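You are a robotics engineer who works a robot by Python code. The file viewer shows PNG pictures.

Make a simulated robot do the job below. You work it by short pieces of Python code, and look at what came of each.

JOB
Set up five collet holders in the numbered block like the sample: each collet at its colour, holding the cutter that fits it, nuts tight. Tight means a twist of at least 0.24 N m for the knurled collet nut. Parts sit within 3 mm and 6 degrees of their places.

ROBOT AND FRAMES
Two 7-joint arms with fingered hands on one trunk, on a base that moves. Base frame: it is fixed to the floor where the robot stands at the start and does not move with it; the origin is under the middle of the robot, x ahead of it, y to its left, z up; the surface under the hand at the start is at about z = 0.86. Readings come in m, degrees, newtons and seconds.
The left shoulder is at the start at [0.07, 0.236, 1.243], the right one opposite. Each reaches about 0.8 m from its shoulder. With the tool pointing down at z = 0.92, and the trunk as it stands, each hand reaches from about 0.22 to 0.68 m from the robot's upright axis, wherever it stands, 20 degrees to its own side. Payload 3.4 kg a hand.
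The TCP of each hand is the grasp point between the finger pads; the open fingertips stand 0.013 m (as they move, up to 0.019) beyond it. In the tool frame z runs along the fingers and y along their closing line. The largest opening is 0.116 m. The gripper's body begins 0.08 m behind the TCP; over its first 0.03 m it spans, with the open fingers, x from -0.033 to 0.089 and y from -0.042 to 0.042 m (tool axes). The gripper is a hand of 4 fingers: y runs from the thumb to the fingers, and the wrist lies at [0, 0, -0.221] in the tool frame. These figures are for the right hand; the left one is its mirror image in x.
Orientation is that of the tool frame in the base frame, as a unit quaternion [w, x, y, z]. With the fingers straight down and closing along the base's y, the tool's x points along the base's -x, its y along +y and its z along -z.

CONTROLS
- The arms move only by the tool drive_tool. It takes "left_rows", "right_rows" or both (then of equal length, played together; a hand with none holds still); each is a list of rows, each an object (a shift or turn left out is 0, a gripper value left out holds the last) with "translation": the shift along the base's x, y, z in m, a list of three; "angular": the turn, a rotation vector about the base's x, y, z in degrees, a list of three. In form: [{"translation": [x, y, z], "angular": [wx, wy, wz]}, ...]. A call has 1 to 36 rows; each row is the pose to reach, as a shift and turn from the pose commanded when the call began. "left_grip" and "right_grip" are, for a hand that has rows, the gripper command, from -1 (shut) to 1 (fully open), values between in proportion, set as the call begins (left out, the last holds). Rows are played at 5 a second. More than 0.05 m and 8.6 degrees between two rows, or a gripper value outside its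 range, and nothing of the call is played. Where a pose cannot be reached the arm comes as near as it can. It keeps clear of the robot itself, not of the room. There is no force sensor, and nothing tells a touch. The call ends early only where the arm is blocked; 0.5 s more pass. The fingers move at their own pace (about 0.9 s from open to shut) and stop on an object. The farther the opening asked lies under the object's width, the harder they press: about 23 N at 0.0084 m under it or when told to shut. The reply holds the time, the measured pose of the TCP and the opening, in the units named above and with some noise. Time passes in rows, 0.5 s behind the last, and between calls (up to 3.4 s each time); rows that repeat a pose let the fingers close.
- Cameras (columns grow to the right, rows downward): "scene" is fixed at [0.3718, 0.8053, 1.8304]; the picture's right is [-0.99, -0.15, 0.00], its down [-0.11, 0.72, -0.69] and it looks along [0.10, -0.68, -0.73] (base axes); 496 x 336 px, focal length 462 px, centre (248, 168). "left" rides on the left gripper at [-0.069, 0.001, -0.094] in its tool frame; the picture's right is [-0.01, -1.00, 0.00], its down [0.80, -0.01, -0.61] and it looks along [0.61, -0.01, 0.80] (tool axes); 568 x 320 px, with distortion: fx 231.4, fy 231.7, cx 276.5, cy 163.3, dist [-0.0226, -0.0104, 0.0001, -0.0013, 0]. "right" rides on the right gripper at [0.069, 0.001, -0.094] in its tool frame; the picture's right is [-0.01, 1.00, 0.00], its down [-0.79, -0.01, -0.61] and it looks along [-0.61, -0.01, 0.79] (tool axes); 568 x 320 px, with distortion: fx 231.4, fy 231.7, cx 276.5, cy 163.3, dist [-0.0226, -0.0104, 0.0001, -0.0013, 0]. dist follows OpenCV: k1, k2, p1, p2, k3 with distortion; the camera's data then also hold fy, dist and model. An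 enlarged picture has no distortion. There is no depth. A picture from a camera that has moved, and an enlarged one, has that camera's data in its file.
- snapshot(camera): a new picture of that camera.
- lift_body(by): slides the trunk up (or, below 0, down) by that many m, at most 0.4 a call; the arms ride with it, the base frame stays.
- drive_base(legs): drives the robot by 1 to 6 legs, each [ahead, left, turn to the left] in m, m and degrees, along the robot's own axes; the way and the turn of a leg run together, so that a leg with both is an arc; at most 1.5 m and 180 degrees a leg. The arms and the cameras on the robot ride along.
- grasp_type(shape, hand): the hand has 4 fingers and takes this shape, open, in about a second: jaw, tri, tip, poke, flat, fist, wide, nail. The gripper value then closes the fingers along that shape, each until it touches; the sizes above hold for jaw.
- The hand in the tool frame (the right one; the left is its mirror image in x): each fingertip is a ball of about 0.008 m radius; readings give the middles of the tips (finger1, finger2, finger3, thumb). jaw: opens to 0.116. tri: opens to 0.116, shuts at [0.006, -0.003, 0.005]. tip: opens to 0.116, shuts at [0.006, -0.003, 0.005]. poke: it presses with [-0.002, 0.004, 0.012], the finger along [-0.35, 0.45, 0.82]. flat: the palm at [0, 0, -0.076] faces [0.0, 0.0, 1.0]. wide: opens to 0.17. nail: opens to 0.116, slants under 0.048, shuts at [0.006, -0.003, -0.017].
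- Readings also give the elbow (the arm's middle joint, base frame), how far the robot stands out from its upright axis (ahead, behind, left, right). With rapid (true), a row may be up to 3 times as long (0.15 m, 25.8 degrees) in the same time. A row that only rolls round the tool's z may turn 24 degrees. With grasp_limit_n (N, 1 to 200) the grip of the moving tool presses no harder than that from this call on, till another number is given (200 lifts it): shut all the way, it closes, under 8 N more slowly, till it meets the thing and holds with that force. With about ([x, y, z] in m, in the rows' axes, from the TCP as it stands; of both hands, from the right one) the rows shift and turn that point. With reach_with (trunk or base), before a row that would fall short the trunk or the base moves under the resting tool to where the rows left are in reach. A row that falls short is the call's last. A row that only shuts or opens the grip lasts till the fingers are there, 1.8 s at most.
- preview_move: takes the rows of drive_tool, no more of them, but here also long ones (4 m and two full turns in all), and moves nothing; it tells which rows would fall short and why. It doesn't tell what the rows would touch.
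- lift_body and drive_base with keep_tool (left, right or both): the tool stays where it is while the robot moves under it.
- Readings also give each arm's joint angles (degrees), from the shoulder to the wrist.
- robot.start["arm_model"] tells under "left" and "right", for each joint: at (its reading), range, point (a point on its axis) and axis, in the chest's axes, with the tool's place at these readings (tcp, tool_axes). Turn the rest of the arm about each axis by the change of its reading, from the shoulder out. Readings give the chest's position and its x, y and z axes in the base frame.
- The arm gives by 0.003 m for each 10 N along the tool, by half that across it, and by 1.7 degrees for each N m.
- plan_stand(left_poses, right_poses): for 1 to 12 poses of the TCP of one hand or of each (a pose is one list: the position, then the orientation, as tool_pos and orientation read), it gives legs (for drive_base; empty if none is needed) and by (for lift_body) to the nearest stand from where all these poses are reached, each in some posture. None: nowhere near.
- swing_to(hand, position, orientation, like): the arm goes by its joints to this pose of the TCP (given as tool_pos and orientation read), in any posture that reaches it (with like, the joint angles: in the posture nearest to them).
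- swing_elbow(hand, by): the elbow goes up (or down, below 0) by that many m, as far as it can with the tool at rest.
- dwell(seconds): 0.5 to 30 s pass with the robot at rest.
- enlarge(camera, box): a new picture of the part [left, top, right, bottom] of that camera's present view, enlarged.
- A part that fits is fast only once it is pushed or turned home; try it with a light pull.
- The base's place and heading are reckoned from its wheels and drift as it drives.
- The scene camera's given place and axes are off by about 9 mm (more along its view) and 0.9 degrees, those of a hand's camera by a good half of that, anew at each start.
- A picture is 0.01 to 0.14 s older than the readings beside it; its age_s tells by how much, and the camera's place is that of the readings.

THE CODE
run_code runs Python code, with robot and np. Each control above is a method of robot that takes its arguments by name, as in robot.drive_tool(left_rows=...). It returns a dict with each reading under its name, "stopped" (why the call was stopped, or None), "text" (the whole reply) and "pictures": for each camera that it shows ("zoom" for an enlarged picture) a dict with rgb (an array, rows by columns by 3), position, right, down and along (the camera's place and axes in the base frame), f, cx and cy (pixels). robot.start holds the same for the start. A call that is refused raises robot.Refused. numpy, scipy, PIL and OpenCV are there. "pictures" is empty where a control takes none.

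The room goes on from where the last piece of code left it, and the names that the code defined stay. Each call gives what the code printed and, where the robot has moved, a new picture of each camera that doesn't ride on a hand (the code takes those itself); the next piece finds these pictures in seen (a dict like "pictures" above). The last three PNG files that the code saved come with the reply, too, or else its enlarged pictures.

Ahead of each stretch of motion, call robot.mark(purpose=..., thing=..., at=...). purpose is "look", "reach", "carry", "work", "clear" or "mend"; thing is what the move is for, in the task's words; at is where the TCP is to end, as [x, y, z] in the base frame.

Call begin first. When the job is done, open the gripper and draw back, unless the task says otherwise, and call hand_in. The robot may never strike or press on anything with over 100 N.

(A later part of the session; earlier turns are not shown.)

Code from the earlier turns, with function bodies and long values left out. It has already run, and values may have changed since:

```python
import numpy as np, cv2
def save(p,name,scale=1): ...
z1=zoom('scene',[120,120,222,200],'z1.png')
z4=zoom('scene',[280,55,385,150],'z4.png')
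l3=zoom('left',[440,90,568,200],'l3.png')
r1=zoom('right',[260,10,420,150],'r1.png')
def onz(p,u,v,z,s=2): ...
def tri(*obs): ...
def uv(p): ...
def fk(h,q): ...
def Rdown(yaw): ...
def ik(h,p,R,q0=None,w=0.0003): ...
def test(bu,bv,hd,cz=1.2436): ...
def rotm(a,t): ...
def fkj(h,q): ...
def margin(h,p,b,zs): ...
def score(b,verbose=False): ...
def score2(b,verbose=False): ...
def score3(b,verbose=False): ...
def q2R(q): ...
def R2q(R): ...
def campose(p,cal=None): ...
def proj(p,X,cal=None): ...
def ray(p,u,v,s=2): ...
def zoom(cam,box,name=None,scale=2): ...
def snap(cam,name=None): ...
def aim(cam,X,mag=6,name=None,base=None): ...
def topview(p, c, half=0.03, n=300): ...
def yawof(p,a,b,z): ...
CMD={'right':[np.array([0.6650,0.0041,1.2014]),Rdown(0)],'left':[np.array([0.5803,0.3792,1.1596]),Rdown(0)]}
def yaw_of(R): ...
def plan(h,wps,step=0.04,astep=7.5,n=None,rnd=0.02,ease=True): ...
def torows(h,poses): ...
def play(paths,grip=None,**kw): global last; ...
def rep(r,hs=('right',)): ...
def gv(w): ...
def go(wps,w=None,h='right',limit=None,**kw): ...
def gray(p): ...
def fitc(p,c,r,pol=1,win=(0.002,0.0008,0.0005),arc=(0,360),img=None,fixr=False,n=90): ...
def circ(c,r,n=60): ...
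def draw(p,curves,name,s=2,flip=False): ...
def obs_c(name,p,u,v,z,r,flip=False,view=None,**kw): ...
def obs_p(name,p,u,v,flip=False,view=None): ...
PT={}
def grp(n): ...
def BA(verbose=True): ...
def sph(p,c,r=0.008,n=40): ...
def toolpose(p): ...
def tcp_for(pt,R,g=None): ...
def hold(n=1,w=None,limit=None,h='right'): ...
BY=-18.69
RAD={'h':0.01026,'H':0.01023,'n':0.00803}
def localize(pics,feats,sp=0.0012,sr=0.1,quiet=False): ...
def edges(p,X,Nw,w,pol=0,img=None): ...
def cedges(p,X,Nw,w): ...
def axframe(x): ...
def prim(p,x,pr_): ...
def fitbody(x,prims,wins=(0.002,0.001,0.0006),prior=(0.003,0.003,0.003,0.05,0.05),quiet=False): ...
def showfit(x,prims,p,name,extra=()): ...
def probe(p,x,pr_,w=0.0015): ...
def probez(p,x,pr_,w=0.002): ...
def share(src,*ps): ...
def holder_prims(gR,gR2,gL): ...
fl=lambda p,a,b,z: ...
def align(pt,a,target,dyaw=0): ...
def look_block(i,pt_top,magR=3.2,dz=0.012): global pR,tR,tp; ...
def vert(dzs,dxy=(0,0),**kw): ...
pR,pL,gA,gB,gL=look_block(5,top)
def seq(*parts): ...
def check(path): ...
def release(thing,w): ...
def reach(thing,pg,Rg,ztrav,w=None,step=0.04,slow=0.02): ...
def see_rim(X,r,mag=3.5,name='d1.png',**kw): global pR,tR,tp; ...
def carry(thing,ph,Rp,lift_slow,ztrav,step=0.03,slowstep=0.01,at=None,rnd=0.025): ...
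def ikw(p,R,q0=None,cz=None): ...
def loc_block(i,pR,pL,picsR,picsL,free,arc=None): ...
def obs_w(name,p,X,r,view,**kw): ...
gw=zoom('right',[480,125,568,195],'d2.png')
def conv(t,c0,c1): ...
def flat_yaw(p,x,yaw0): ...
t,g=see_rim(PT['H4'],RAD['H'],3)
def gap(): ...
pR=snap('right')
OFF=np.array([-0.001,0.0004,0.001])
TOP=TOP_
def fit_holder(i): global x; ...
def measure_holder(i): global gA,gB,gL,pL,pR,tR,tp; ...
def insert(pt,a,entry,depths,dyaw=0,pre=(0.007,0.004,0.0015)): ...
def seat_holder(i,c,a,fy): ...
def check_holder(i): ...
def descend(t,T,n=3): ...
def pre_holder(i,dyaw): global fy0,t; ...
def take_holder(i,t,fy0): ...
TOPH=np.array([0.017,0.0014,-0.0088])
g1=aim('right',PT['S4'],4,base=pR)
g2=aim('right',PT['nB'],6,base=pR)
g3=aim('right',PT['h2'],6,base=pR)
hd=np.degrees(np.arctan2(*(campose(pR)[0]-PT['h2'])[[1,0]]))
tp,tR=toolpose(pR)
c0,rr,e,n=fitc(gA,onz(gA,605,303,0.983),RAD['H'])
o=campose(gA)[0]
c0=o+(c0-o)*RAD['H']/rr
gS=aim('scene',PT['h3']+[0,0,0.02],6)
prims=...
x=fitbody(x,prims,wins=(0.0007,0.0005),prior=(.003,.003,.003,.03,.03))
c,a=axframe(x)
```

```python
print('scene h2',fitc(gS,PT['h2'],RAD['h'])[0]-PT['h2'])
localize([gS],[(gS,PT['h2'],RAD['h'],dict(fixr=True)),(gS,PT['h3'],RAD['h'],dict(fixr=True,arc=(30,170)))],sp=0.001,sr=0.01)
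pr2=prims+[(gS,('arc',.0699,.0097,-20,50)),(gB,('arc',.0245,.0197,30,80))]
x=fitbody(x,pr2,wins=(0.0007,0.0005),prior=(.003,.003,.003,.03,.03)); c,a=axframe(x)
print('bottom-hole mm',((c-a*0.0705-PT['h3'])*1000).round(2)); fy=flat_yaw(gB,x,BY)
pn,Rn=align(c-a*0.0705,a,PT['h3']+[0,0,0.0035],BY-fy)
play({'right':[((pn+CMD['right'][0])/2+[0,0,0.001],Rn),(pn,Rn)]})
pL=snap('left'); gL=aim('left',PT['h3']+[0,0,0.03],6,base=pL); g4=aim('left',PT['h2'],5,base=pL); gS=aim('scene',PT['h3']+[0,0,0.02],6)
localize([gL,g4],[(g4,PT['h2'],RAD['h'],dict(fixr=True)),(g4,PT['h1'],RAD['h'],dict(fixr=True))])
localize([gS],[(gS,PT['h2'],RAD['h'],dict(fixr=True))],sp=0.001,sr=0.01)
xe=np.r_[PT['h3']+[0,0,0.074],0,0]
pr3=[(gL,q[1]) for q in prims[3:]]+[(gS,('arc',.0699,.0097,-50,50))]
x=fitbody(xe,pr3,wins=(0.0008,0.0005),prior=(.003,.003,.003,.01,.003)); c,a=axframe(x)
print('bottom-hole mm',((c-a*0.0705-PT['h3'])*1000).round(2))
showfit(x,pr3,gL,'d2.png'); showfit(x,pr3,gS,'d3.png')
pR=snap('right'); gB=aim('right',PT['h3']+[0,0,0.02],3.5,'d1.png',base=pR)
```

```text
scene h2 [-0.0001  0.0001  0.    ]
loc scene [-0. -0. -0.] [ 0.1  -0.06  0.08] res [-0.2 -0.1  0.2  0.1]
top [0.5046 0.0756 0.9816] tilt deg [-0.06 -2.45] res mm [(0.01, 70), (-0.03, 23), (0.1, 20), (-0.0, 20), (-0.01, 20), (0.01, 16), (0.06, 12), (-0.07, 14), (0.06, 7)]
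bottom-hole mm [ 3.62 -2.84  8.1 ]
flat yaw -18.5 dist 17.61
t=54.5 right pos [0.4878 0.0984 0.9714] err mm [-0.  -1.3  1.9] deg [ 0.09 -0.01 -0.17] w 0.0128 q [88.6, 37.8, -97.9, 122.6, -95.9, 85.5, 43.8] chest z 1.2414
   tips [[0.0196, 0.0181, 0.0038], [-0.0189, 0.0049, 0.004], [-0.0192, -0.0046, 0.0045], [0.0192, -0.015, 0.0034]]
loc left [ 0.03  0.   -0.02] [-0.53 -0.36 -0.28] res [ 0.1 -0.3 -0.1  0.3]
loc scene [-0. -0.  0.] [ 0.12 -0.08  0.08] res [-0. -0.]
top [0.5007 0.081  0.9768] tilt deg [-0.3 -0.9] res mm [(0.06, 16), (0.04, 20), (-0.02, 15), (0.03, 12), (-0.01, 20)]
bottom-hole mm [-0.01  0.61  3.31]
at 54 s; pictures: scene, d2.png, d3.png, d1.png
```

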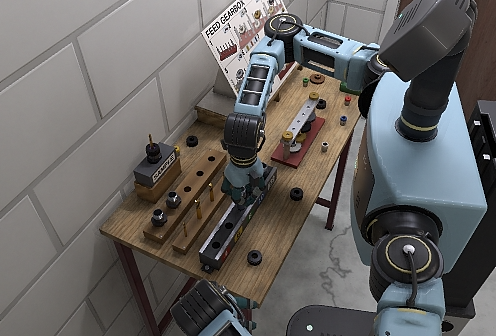

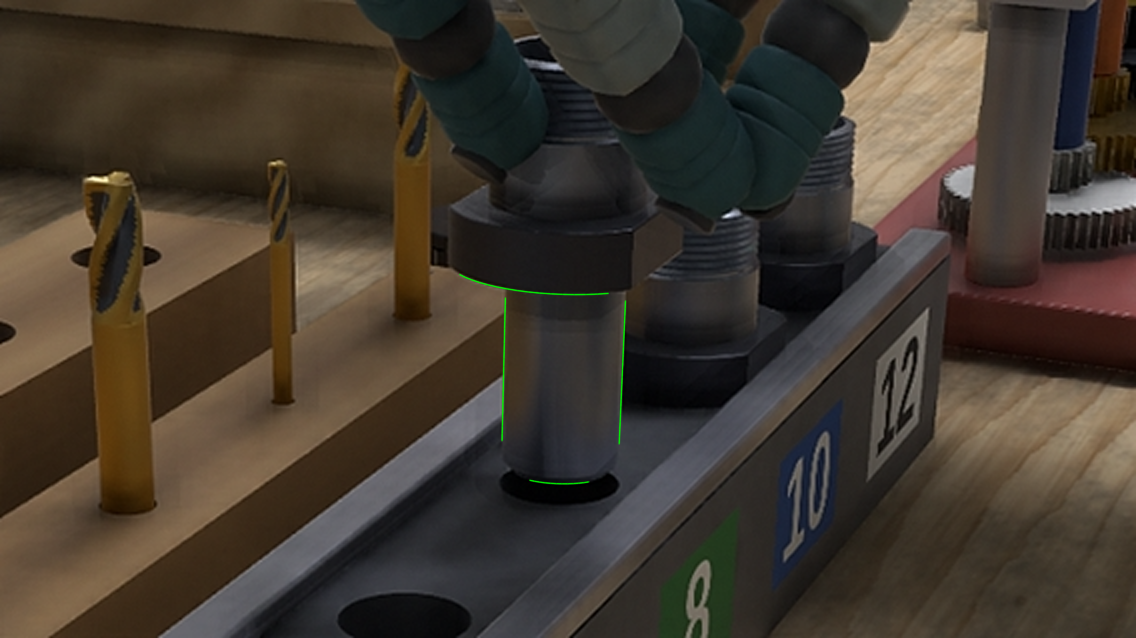

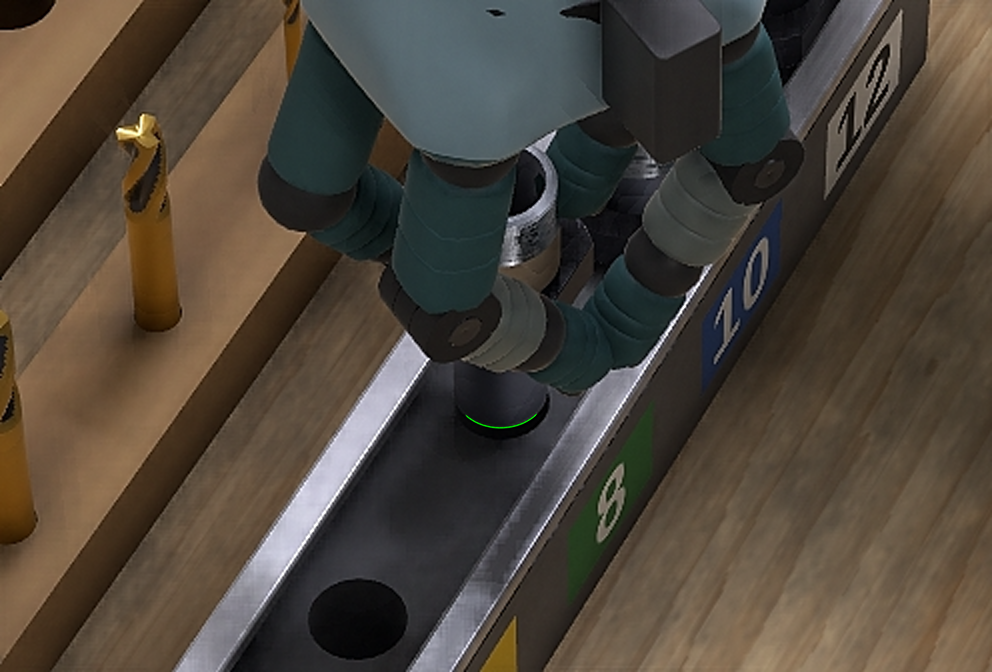

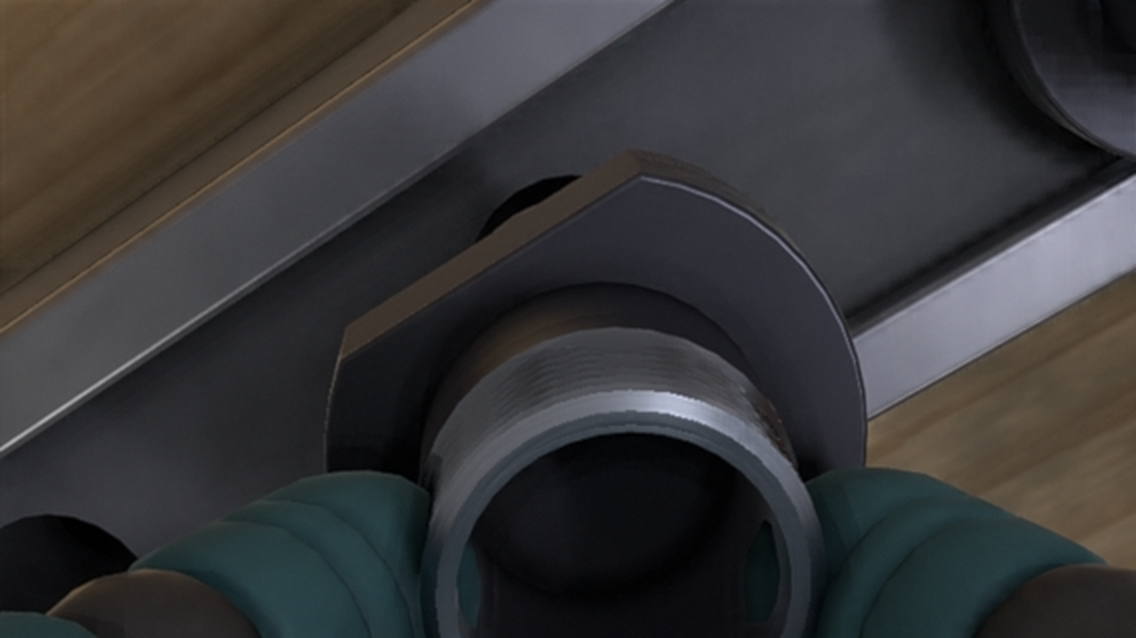

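```python
vert(-np.array([2,4.5,7.5,12,19,26,32,36.5,39,40.1])/1000,(0,-0.0003)); print(gap())
check_holder(3)
```

```text
t=56.7 right pos [0.4874 0.0986 0.9327] err mm [-0.4 -0.8  3.3] deg [ 0.09 -0.01 -0.17] w 0.0128 q [84.7, 37.0, -102.2, 120.6, -101.9, 81.3, 43.9] chest z 1.2455
   tips [[0.0196, 0.0181, 0.0038], [-0.0189, 0.0049, 0.004], [-0.0192, -0.0046, 0.0045], [0.0192, -0.015, 0.0034]]
17.1
at 57 s; pictures: scene, d2.png, d1.png
```

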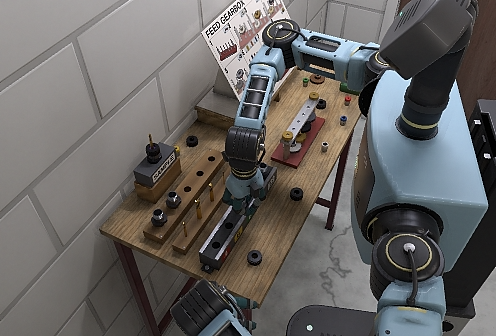

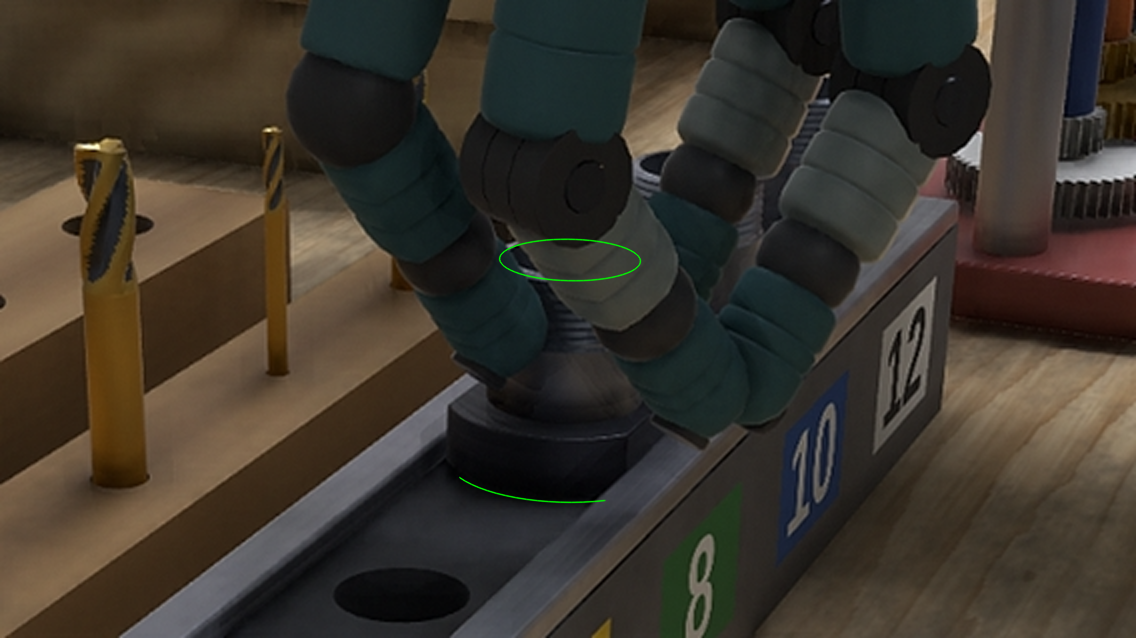

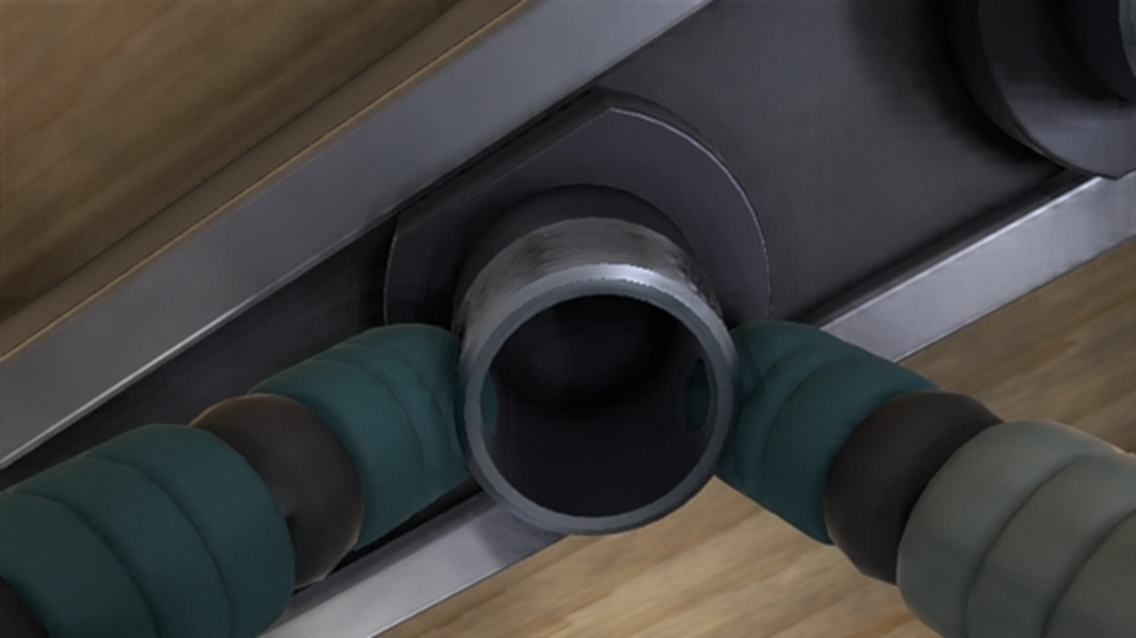

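```python
def hough(p,c,rs,span=0.006,res=0.00015,arcs=None):
    """centre on the plane z=c[2] with the strongest radial edges at radii rs"""
    half=span+max(rs)+0.002; n=int(2*half/res); tv=topview(p,c,half,n).astype(np.float32); tv=cv2.GaussianBlur(np.sqrt(tv+4),(0,0),1.5)
    gx=cv2.Sobel(tv,cv2.CV_32F,1,0); gy=cv2.Sobel(tv,cv2.CV_32F,0,1); px=2*half/(n-1); k=int(span/px); m=(n-1)/2
    sc=np.zeros((2*k+1,2*k+1))
    for r in rs:
        for a in np.linspace(0,2*np.pi,72,endpoint=False):
            i=int(round(m+r/px*np.sin(a))); j=int(round(m+r/px*np.cos(a)))
            g=np.linalg.norm(gx[i-k:i+k+1,j-k:j+k+1]*np.cos(a)+gy[i-k:i+k+1,j-k:j+k+1]*np.sin(a),axis=2); sc+=np.sqrt(g)
    i,j=np.unravel_index(sc.argmax(),sc.shape); return np.array([c[0]-(i-k)*px,c[1]-(j-k)*px,c[2]]),sc.max()
def find_circle(p,c,rs,dzs=(-0.003,-0.0015,0,0.0015,0.003),**kw):
    return max((hough(p,np.array(c)+[0,0,dz],rs,**kw) for dz in dzs),key=lambda z:z[1])[0]
def fit_holder(i):
    global x
    top=find_circle(gA,tp+tR@[0.019,0.0015,-0.008],[RAD['H'],0.0115]); prims=holder_prims(gA,gB,gL)+[(gL,('arc',.0699,.01,-30,30))]
    x=fitbody(np.r_[top,0,0],prims[1:6],wins=(0.002,0.0015,0.001),prior=(.001,.001,.002,.04,.04),quiet=True)
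    x=fitbody(x,prims,wins=(0.0006,0.0005)); c,a=axframe(x)
    print('bottom-hole mm',((c-a*0.0705-PT['h%d'%i])*1000).round(2),'seen-cmd',tp-CMD['right'][0],'top in tool',tR.T@(c-tp))
    draw(gA,[prim(gA,x,q[1])[0] for q in prims[:3]]+[circ(PT['h%d'%i],RAD['h'])],'d1.png'); showfit(x,prims,gL,'d2.png'); showfit(x,prims,gB,'d3.png',[circ(PT['h%d'%i],RAD['h'])]); return c,a
release('collet holder',0.040)
pre_holder(2,0)
assert np.abs(t-TOP-[0,0,0.025]).max()<0.004
TOPH=np.array([0.018,0.0016,-0.008]); TOP=np.array([0.0188,0.0009,-0.0061])
take_holder(2,t,fy0)
c,a=measure_holder(2); fy=flat_yaw(gB,x,BY)
```

```text
t=57.9 right pos [0.4861 0.098  0.9313] err mm [-1.7 -1.4  1.9] deg [-0.01 -0.22 -0.27] w 0.0406 q [84.7, 37.1, -102.3, 120.8, -102.1, 81.3, 44.0] chest z 1.2455
   tips [[0.0186, 0.0284, 0.0036], [-0.0197, 0.0271, 0.0053], [-0.0191, -0.0265, 0.0049], [0.0197, -0.0276, 0.0046]]
t=60.5 right pos [0.656  0.0995 0.9548] err mm [-1.9  0.5  1. ] deg [-0.11  0.02  0.01] w 0.0403 q [85.3, 24.4, -95.3, 79.2, -93.1, 82.0, -10.9] chest z 1.2455
   tips [[0.0189, 0.0283, 0.0048], [-0.0187, 0.028, 0.0048], [-0.0191, -0.0265, 0.0049], [0.0197, -0.0276, 0.0046]]
rim in tool mm [20.88  1.41 18.83] fit 0.012 90 | on plane [20.91  1.41 18.75] dia 20.41
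flat yaw -24.54 dist 17.48
t=61.5 right pos [0.6573 0.0978 0.93  ] err mm [-2.1  0.   1.6] deg [-0.14 -0.09  0.01] w 0.0403 q [83.0, 23.8, -96.4, 77.5, -94.6, 79.5, -11.7] chest z 1.2455
   tips [[0.0189, 0.0283, 0.0048], [-0.0187, 0.028, 0.0048], [-0.0191, -0.0265, 0.0049], [0.0197, -0.0276, 0.0046]]
t=63.1 right pos [0.6573 0.0978 0.93  ] err mm [-2.1  0.   1.6] deg [-0.02 -0.11  0.01] w 0.0175 q [83.0, 23.8, -96.4, 77.6, -94.7, 79.5, -11.6] chest z 1.2455
   tips [[0.0185, 0.019, 0.0052], [-0.0189, 0.006, 0.0054], [-0.019, -0.0086, 0.0034], [0.0192, -0.0212, 0.0039]]
gap 24.2
t=67.3 right pos [0.5043 0.1494 0.9767] err mm [-1.1  1.3  1.2] deg [-0.02 -0.11 -0.24] w 0.0161 q [89.2, 28.7, -97.1, 114.4, -93.9, 83.4, 14.1] chest z 1.2425
   tips [[0.0195, 0.0162, 0.0034], [-0.0199, 0.0029, 0.0041], [-0.0189, -0.006, 0.004], [0.0197, -0.0178, 0.0036]]
gap 18.0
loc right [-0.   -0.01 -0.01] [ 1.12 -0.19 -0.26] res [ 0.1  0.1 -0.1 -0.1  0.2]
loc left [-0.    0.02  0.  ] [-0.76 -0.12 -0.43] res [-0.4 -0.2  0.3  0.2]
top [0.5229 0.1442 0.9798] tilt deg [-0.18 -1.17] res mm [(-0.03, 22), (-0.06, 22), (0.02, 12), (0.18, 16), (-0.0, 20), (-0.12, 15), (0.0, 12)]
bottom-hole mm [1.65 3.61 6.23] seen-cmd [-0.0008  0.0019 -0.001 ] top in tool [ 0.0192 -0.0002 -0.0053]
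flat yaw -25.37 dist 15.97
at 67 s; pictures: scene, d1.png, d2.png, d3.png
```

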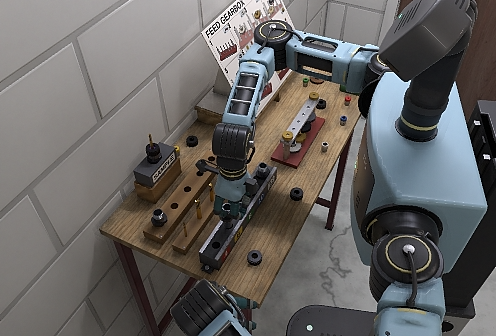

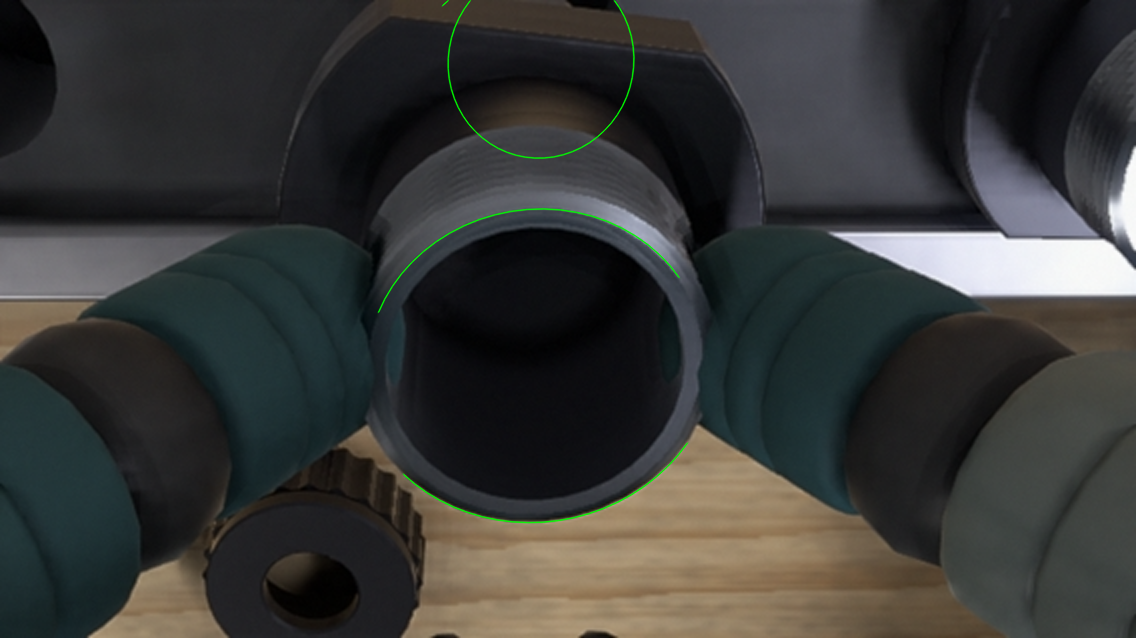

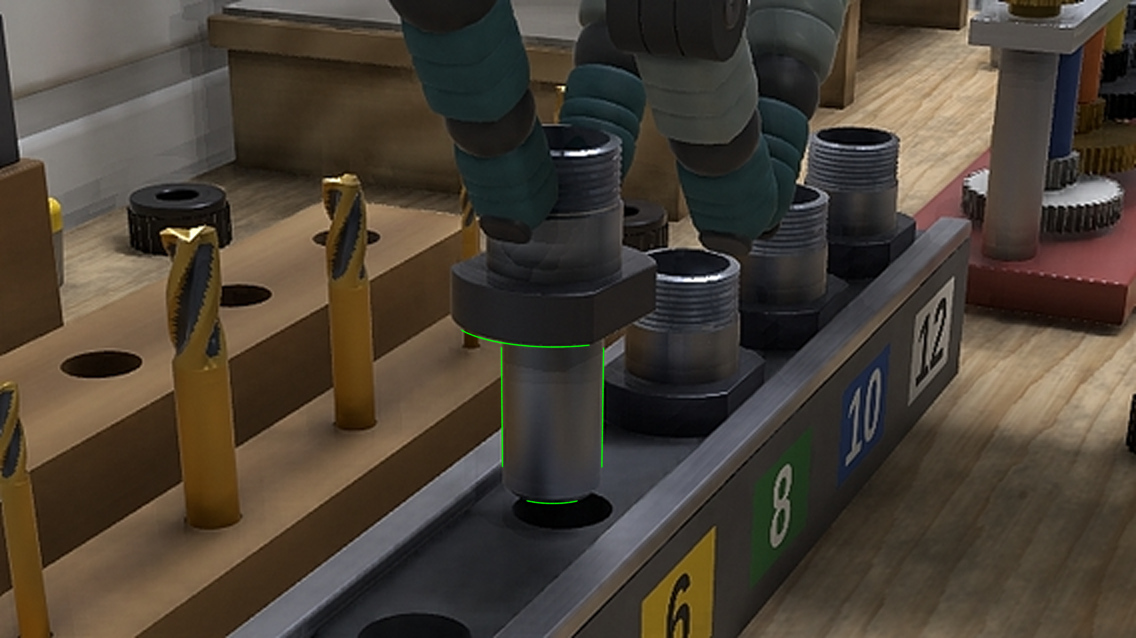

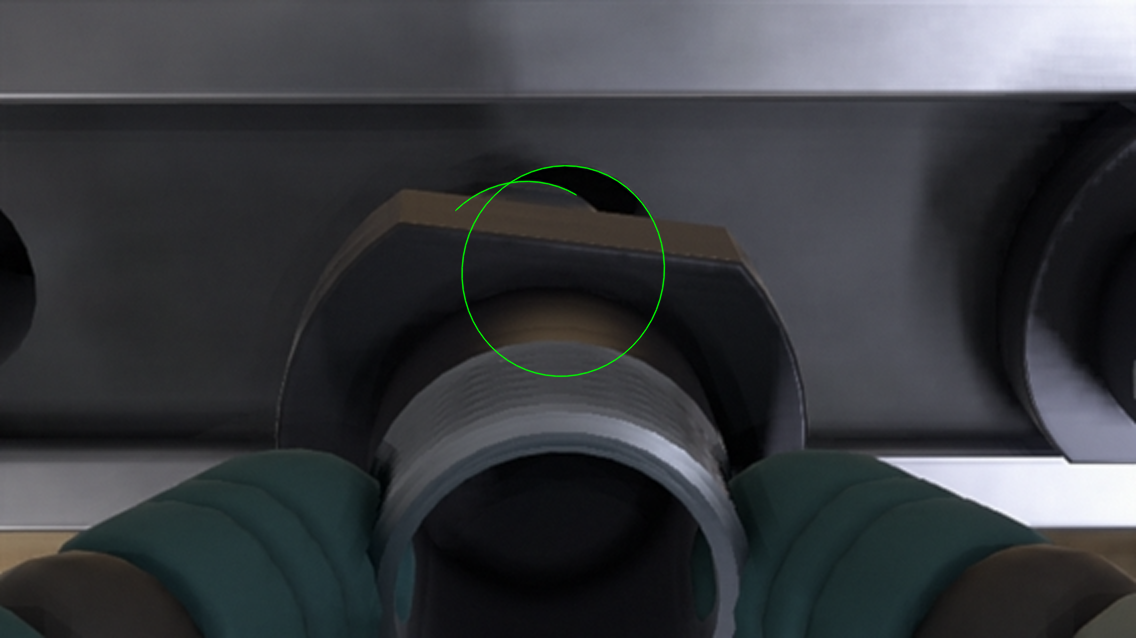

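```python
def seat_holder(i,c,a,fy):
    h=(c-a*0.0705-PT['h%d'%i])[2]
    insert(c-a*0.0705,a,PT['h%d'%i],np.array([1,4,9,16,23,29,33,35.5,36.7])/1000,BY-fy,pre=(max(h*0.7,0.005),0.0033,0.0015))
seat_holder(2,c,a,fy); print(gap()); check_holder(2)
```

```text
t=70.1 right pos [0.503  0.1431 0.9346] err mm [-0.6 -0.7  2. ] deg [ 0.14 -0.05  0.01] w 0.0159 q [85.5, 28.3, -101.1, 113.1, -99.2, 80.4, 7.4] chest z 1.2426
   tips [[0.0189, 0.0147, 0.0034], [-0.0199, 0.0029, 0.0041], [-0.0189, -0.006, 0.004], [0.0179, -0.0191, 0.0027]]
17.8
at 70 s; pictures: scene, d2.png, d1.png
```

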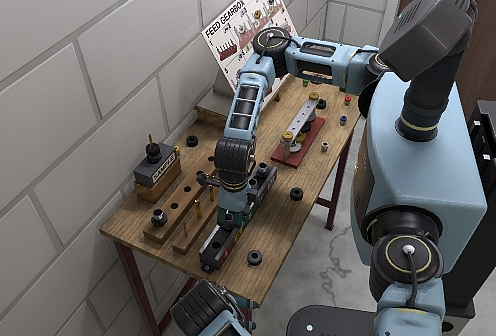

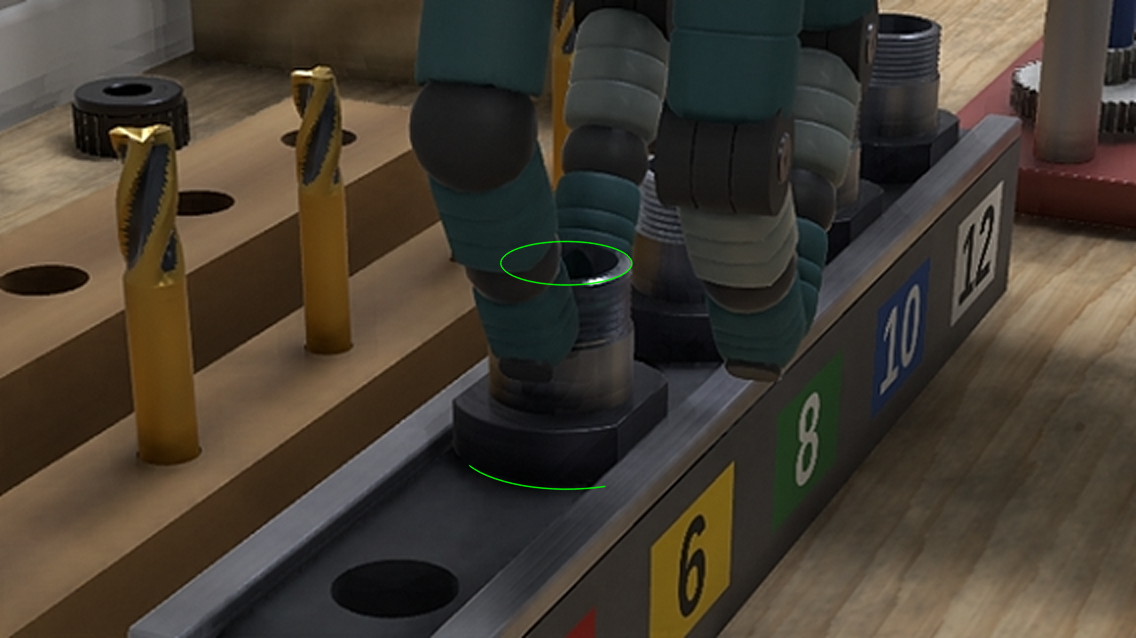

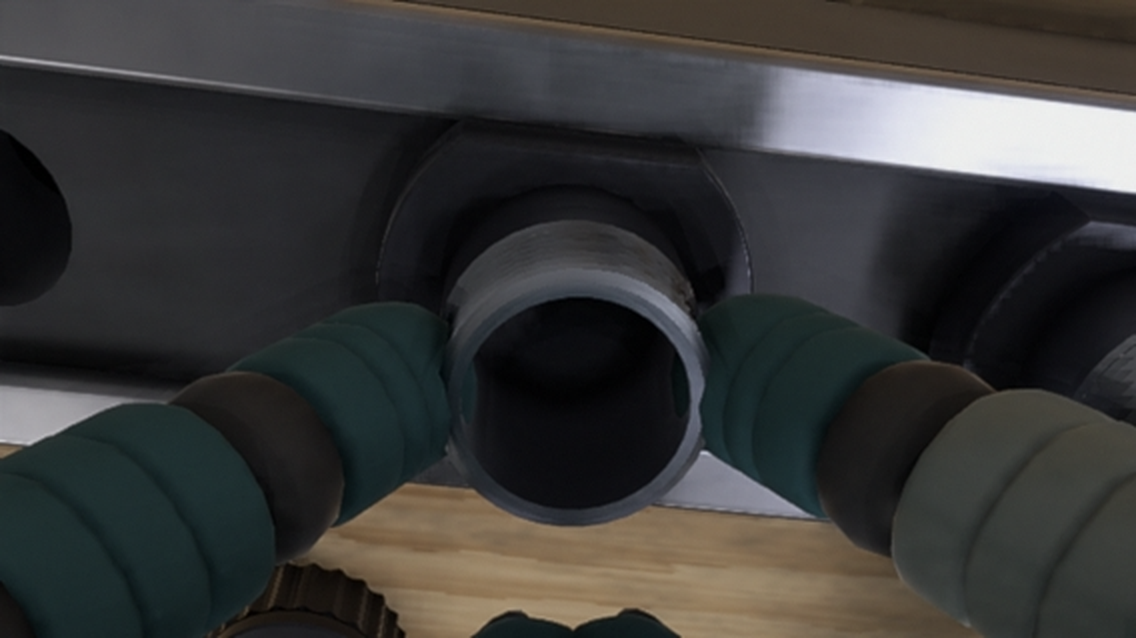

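```python
for j in (1,2,3): PT['S%d'%j]=PT['h%d'%j]+[0,0,0.0347]
release('collet holder',0.040)
pre_holder(1,0)
assert np.abs(t-TOP-[0,0,0.025]).max()<0.004
TOPH=np.array([0.0185,0.0005,-0.0045])
take_holder(1,t,fy0)
pR,pL,gA,gB,gL=look_block(1,PT['h1']+[0,0,0.0815])
draw(pR,[circ(PT['h1'],RAD['h']),circ(PT['S2'],RAD['H']),circ(PT['S3'],RAD['H']),circ(PT['nA'],RAD['n'])],'r.png'); draw(gB,[circ(PT['h1'],RAD['h'])],'d1.png'); draw(gL,[circ(PT['h1'],RAD['h'])],'d2.png',flip=True)
```

```text
t=71.5 right pos [0.5027 0.143  0.9341] err mm [-0.9 -0.8  1.5] deg [ 0.02 -0.16 -0.1 ] w 0.0395 q [85.5, 28.2, -101.2, 113.1, -99.3, 80.5, 7.5] chest z 1.2425
   tips [[0.0192, 0.0285, 0.0038], [-0.0192, 0.0274, 0.0047], [-0.0189, -0.0276, 0.0048], [0.0176, -0.0281, 0.0054]]
t=74.1 right pos [0.6785 0.1615 0.9525] err mm [-1.8 -0.5 -1.3] deg [-0.11  0.03  0.17] w 0.0392 q [85.7, 9.6, -95.9, 62.4, -91.0, 82.1, -4.4] chest z 1.2429
   tips [[0.0192, 0.0285, 0.0038], [-0.0192, 0.0274, 0.0047], [-0.0189, -0.0276, 0.0048], [0.0176, -0.0281, 0.0054]]
rim in tool mm [19.42  0.43 17.37] fit 0.011 88 | on plane [19.62  0.42 16.87] dia 20.33
flat yaw -34.5 dist 15.67
t=75.3 right pos [0.6815 0.161  0.9316] err mm [ 0.7 -1.1  1.7] deg [-0.14 -0.08  0.17] w 0.0392 q [83.5, 8.4, -96.8, 59.7, -91.9, 80.1, -5.5] chest z 1.2429
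   tips [[0.0192, 0.0285, 0.0038], [-0.0192, 0.0274, 0.0047], [-0.0189, -0.0276, 0.0048], [0.0176, -0.0281, 0.0054]]
t=76.9 right pos [0.6815 0.1612 0.9317] err mm [ 0.7 -0.9  1.8] deg [-0.14 -0.08  0.17] w 0.0109 q [83.6, 8.5, -96.8, 59.8, -91.9, 80.1, -5.5] chest z 1.2429
   tips [[0.0195, 0.0196, 0.0049], [-0.0188, 0.0082, 0.0046], [-0.0187, -0.006, 0.0048], [0.0181, -0.0182, 0.005]]
gap 21.8
t=80.6 right pos [0.5241 0.2054 0.9827] err mm [-0.8 -2.1  3.7] deg [-0.19  0.26 -0.25] w 0.0124 q [88.9, 16.3, -96.0, 101.4, -92.1, 84.1, 12.5] chest z 1.2457
   tips [[0.0193, 0.0178, 0.0041], [-0.0186, 0.0057, 0.004], [-0.0194, -0.004, 0.0042], [0.0177, -0.0149, 0.0041]]
gap 16.7
at 81 s; pictures: scene, r.png, d1.png, d2.png
```

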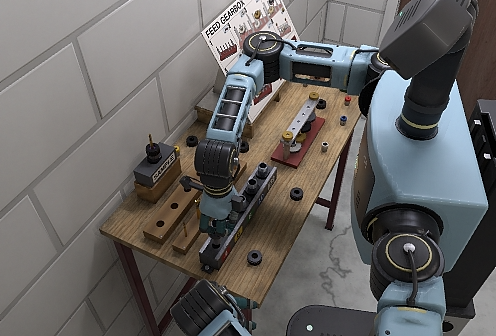

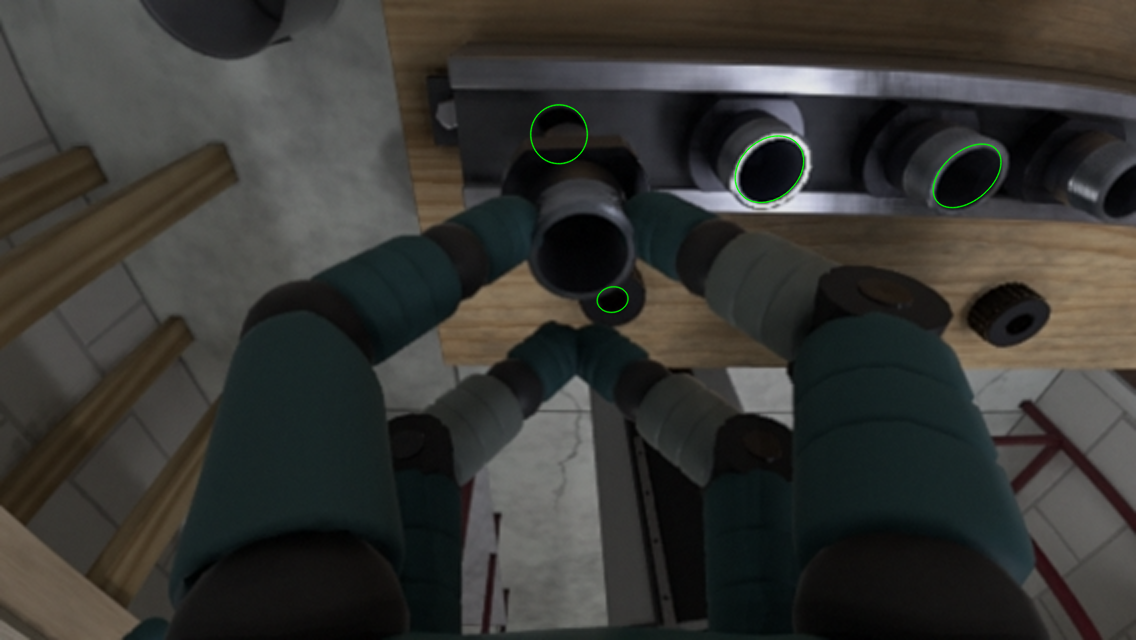

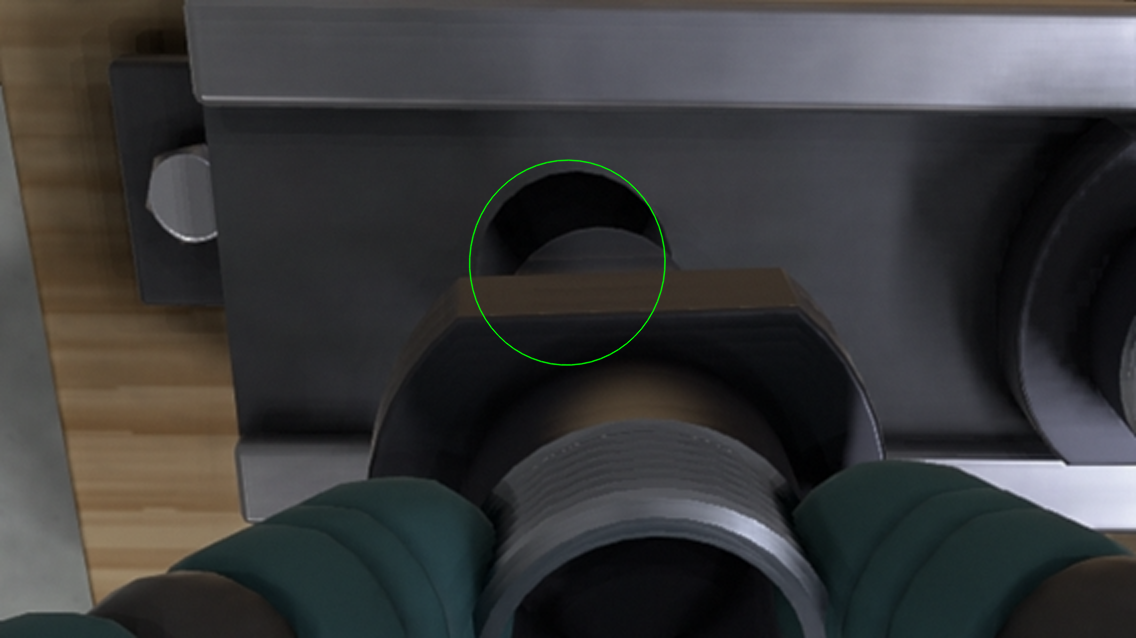

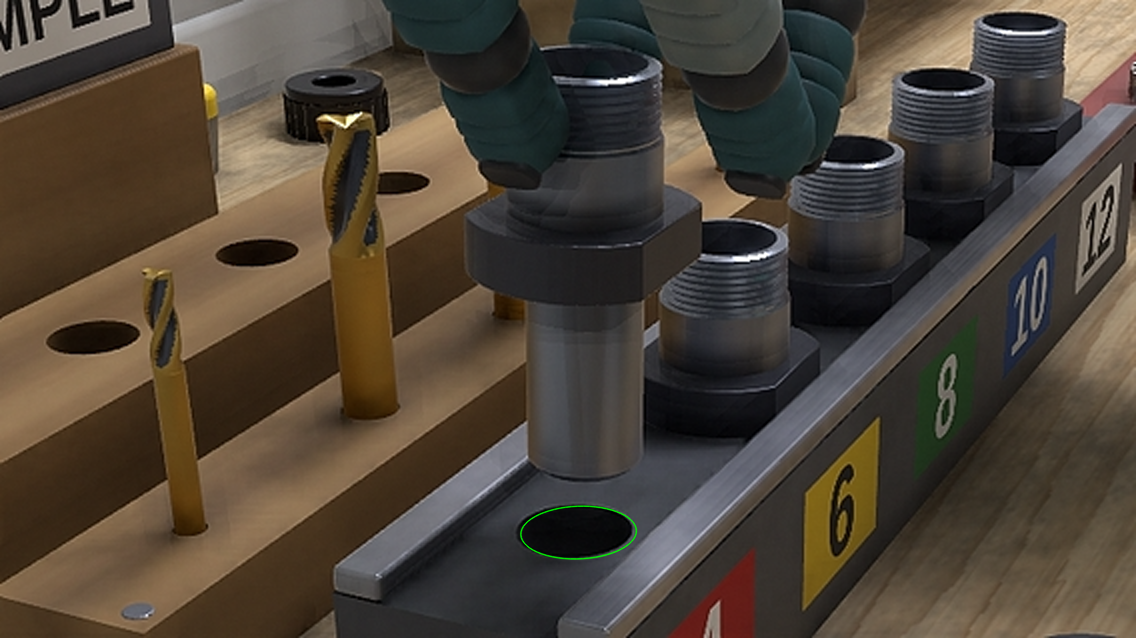

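```python
def heading(p,X): o=campose(p)[0]; return np.degrees(np.arctan2(o[1]-X[1],o[0]-X[0]))
g1=aim('right',PT['S2'],4,base=pR); g2=aim('right',PT['S3'],4,base=pR); hd=heading(pR,PT['h1'])
for k in range(2): localize([pR,gA,gB,g1,g2],[(gB,PT['h1'],RAD['h'],dict(fixr=True,arc=(hd-60,hd+60))),(g1,PT['S2'],RAD['H'],dict(win=(0.0012,0.0006,0.0005))),(g2,PT['S3'],RAD['H'],dict(win=(0.0012,0.0006,0.0005)))],sp=0.002)
localize([pL,gL],[(gL,PT['h1'],RAD['h'],dict(fixr=True))],sr=0.03)
tp,tR=toolpose(pR); c,a=fit_holder(1); fy=flat_yaw(gB,x,BY)
```

```text
loc right [-0.08 -0.05  0.05] [ 0.94  0.85 -0.47] res [ 1.1 -0.8 -2.3  2.8 -0.7  0.5 -1.1 -0.3]
loc right [-0.08 -0.05  0.03] [-0.13  0.26 -0.05] res [ 1.  -0.9 -1.9  2.9 -0.8  0.4 -1.  -0.2]
loc left [ 0.  0. -0.] [-0.74 -0.02 -0.21] res [-0. -0.]
top [0.538  0.1999 0.9867] tilt deg [-1.33 -1.02] res mm [(0.01, 22), (0.01, 20), (0.02, 14), (0.09, 20), (0.15, 20), (-0.01, 16), (0.0, 12)]
bottom-hole mm [-2.24 -1.45 13.2 ] seen-cmd [-0.0004 -0.0008  0.0023] top in tool [ 0.0149  0.0025 -0.0054]
flat yaw -16.55 dist 16.0
at 81 s; pictures: d1.png, d2.png, d3.png
```

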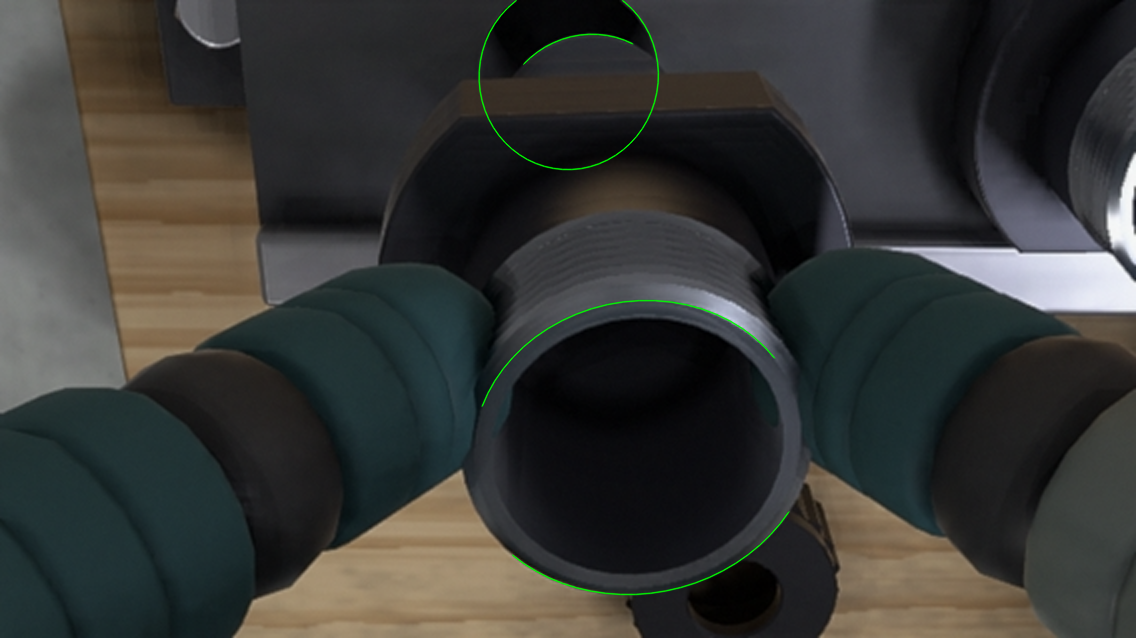

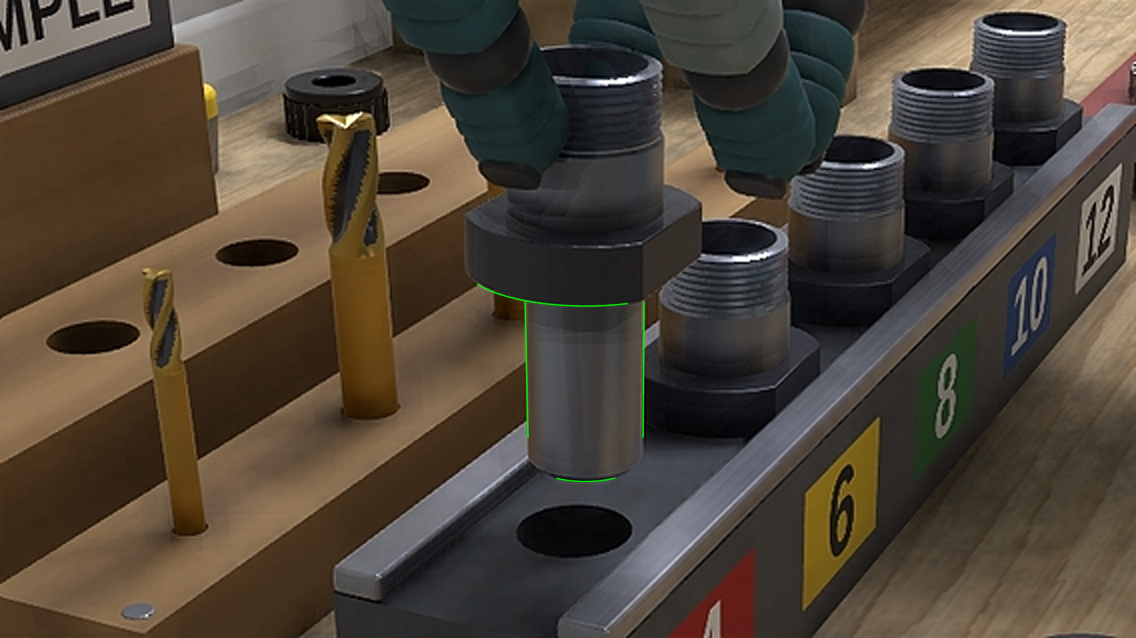

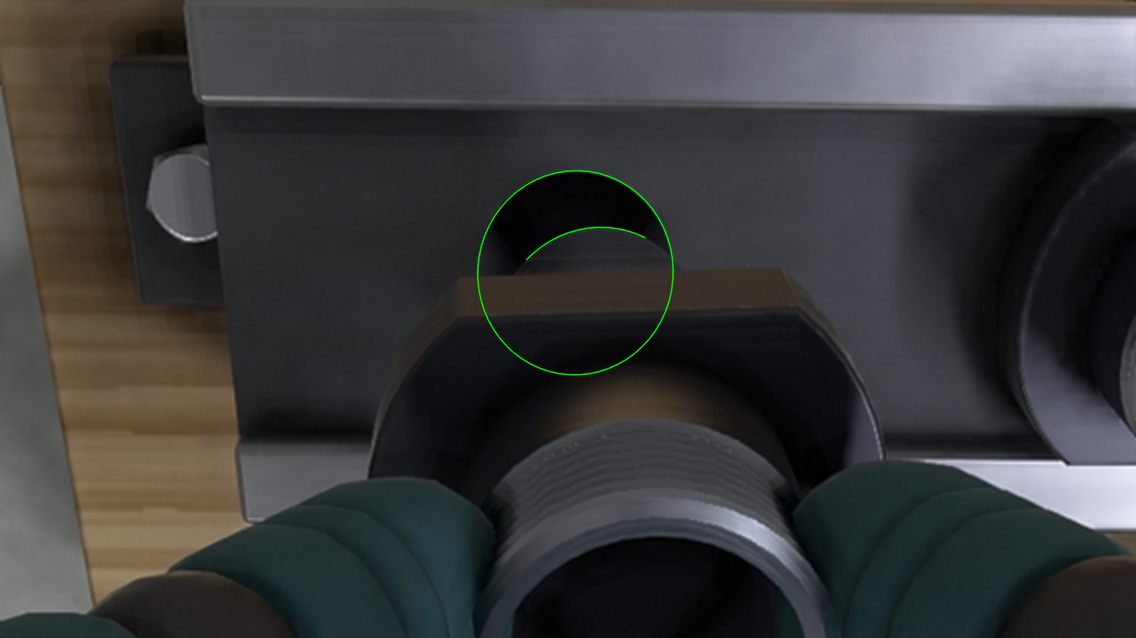

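```python
seat_holder(1,c,a,fy); print(gap()); check_holder(1)
zc_=PT['yel'][2]
for n,aa in dict(wh=(z4,443,630),bl=(z4,575,443),red=(z4,605,304),gr=(z4,306,172)).items():
    X=onz(*aa,zc_); g=aim('scene',X,6); PT[n]=X; print(n,X,uv(X))
print(tri((z4,443,630),(l3,360,331)),tri((z4,575,443),(l3,616,453)),tri((z4,605,304),(l3,850,484)),tri((z4,443,630),(gw,587,378)))
for n,aa in dict(nE=(z4,417,331),nD=(z1,672,162)).items():
    X=onz(*aa,PT['nA'][2]); PT[n]=X; print(n,X,uv(X))
PT['nC']=onz(r1,339,135,PT['nA'][2]); print(PT['nC'],uv(PT['nC']))
s5=zoom('scene',[268,75,368,175],'d3.png')
```

```text
t=83.2 right pos [0.5272 0.2084 0.9328] err mm [-1.7 -2.2  3.5] deg [ 0.03 -0.05  0.13] w 0.0125 q [84.3, 13.7, -99.8, 96.1, -95.6, 80.5, 12.3] chest z 1.2457
   tips [[0.0193, 0.0178, 0.0041], [-0.0186, 0.0057, 0.004], [-0.0194, -0.004, 0.0042], [0.0177, -0.0149, 0.0041]]
16.7
wh [ 0.2958 -0.196   0.8909] [ 0.3429 -0.0914  0.8909]
bl [ 0.2425 -0.3233  0.8909] [ 0.3329 -0.2291  0.8909]
red [ 0.2294 -0.4239  0.8909] [ 0.3526 -0.3286  0.8909]
gr [ 0.3715 -0.507   0.8909] [ 0.5138 -0.362   0.8909]
(array([ 0.2959, -0.1959,  0.8918]), [0.6, 0.6]) (array([ 0.2427, -0.3228,  0.8919]), [0.4, 0.4]) (array([ 0.2299, -0.4207,  0.8937]), [0.3, 0.3]) (array([ 0.2957, -0.1979,  0.8895]), [0.2, 0.2])
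nE [ 0.3133 -0.4088  0.8779] [ 0.4273 -0.2876  0.8779]
nD [ 0.6913 -0.175   0.8779] [0.7111 0.0546 0.8779]
[ 0.5337 -0.1723  0.8779] [0.5608 0.007  0.8779]
at 83 s; pictures: scene, d2.png, d1.png, d3.png
```

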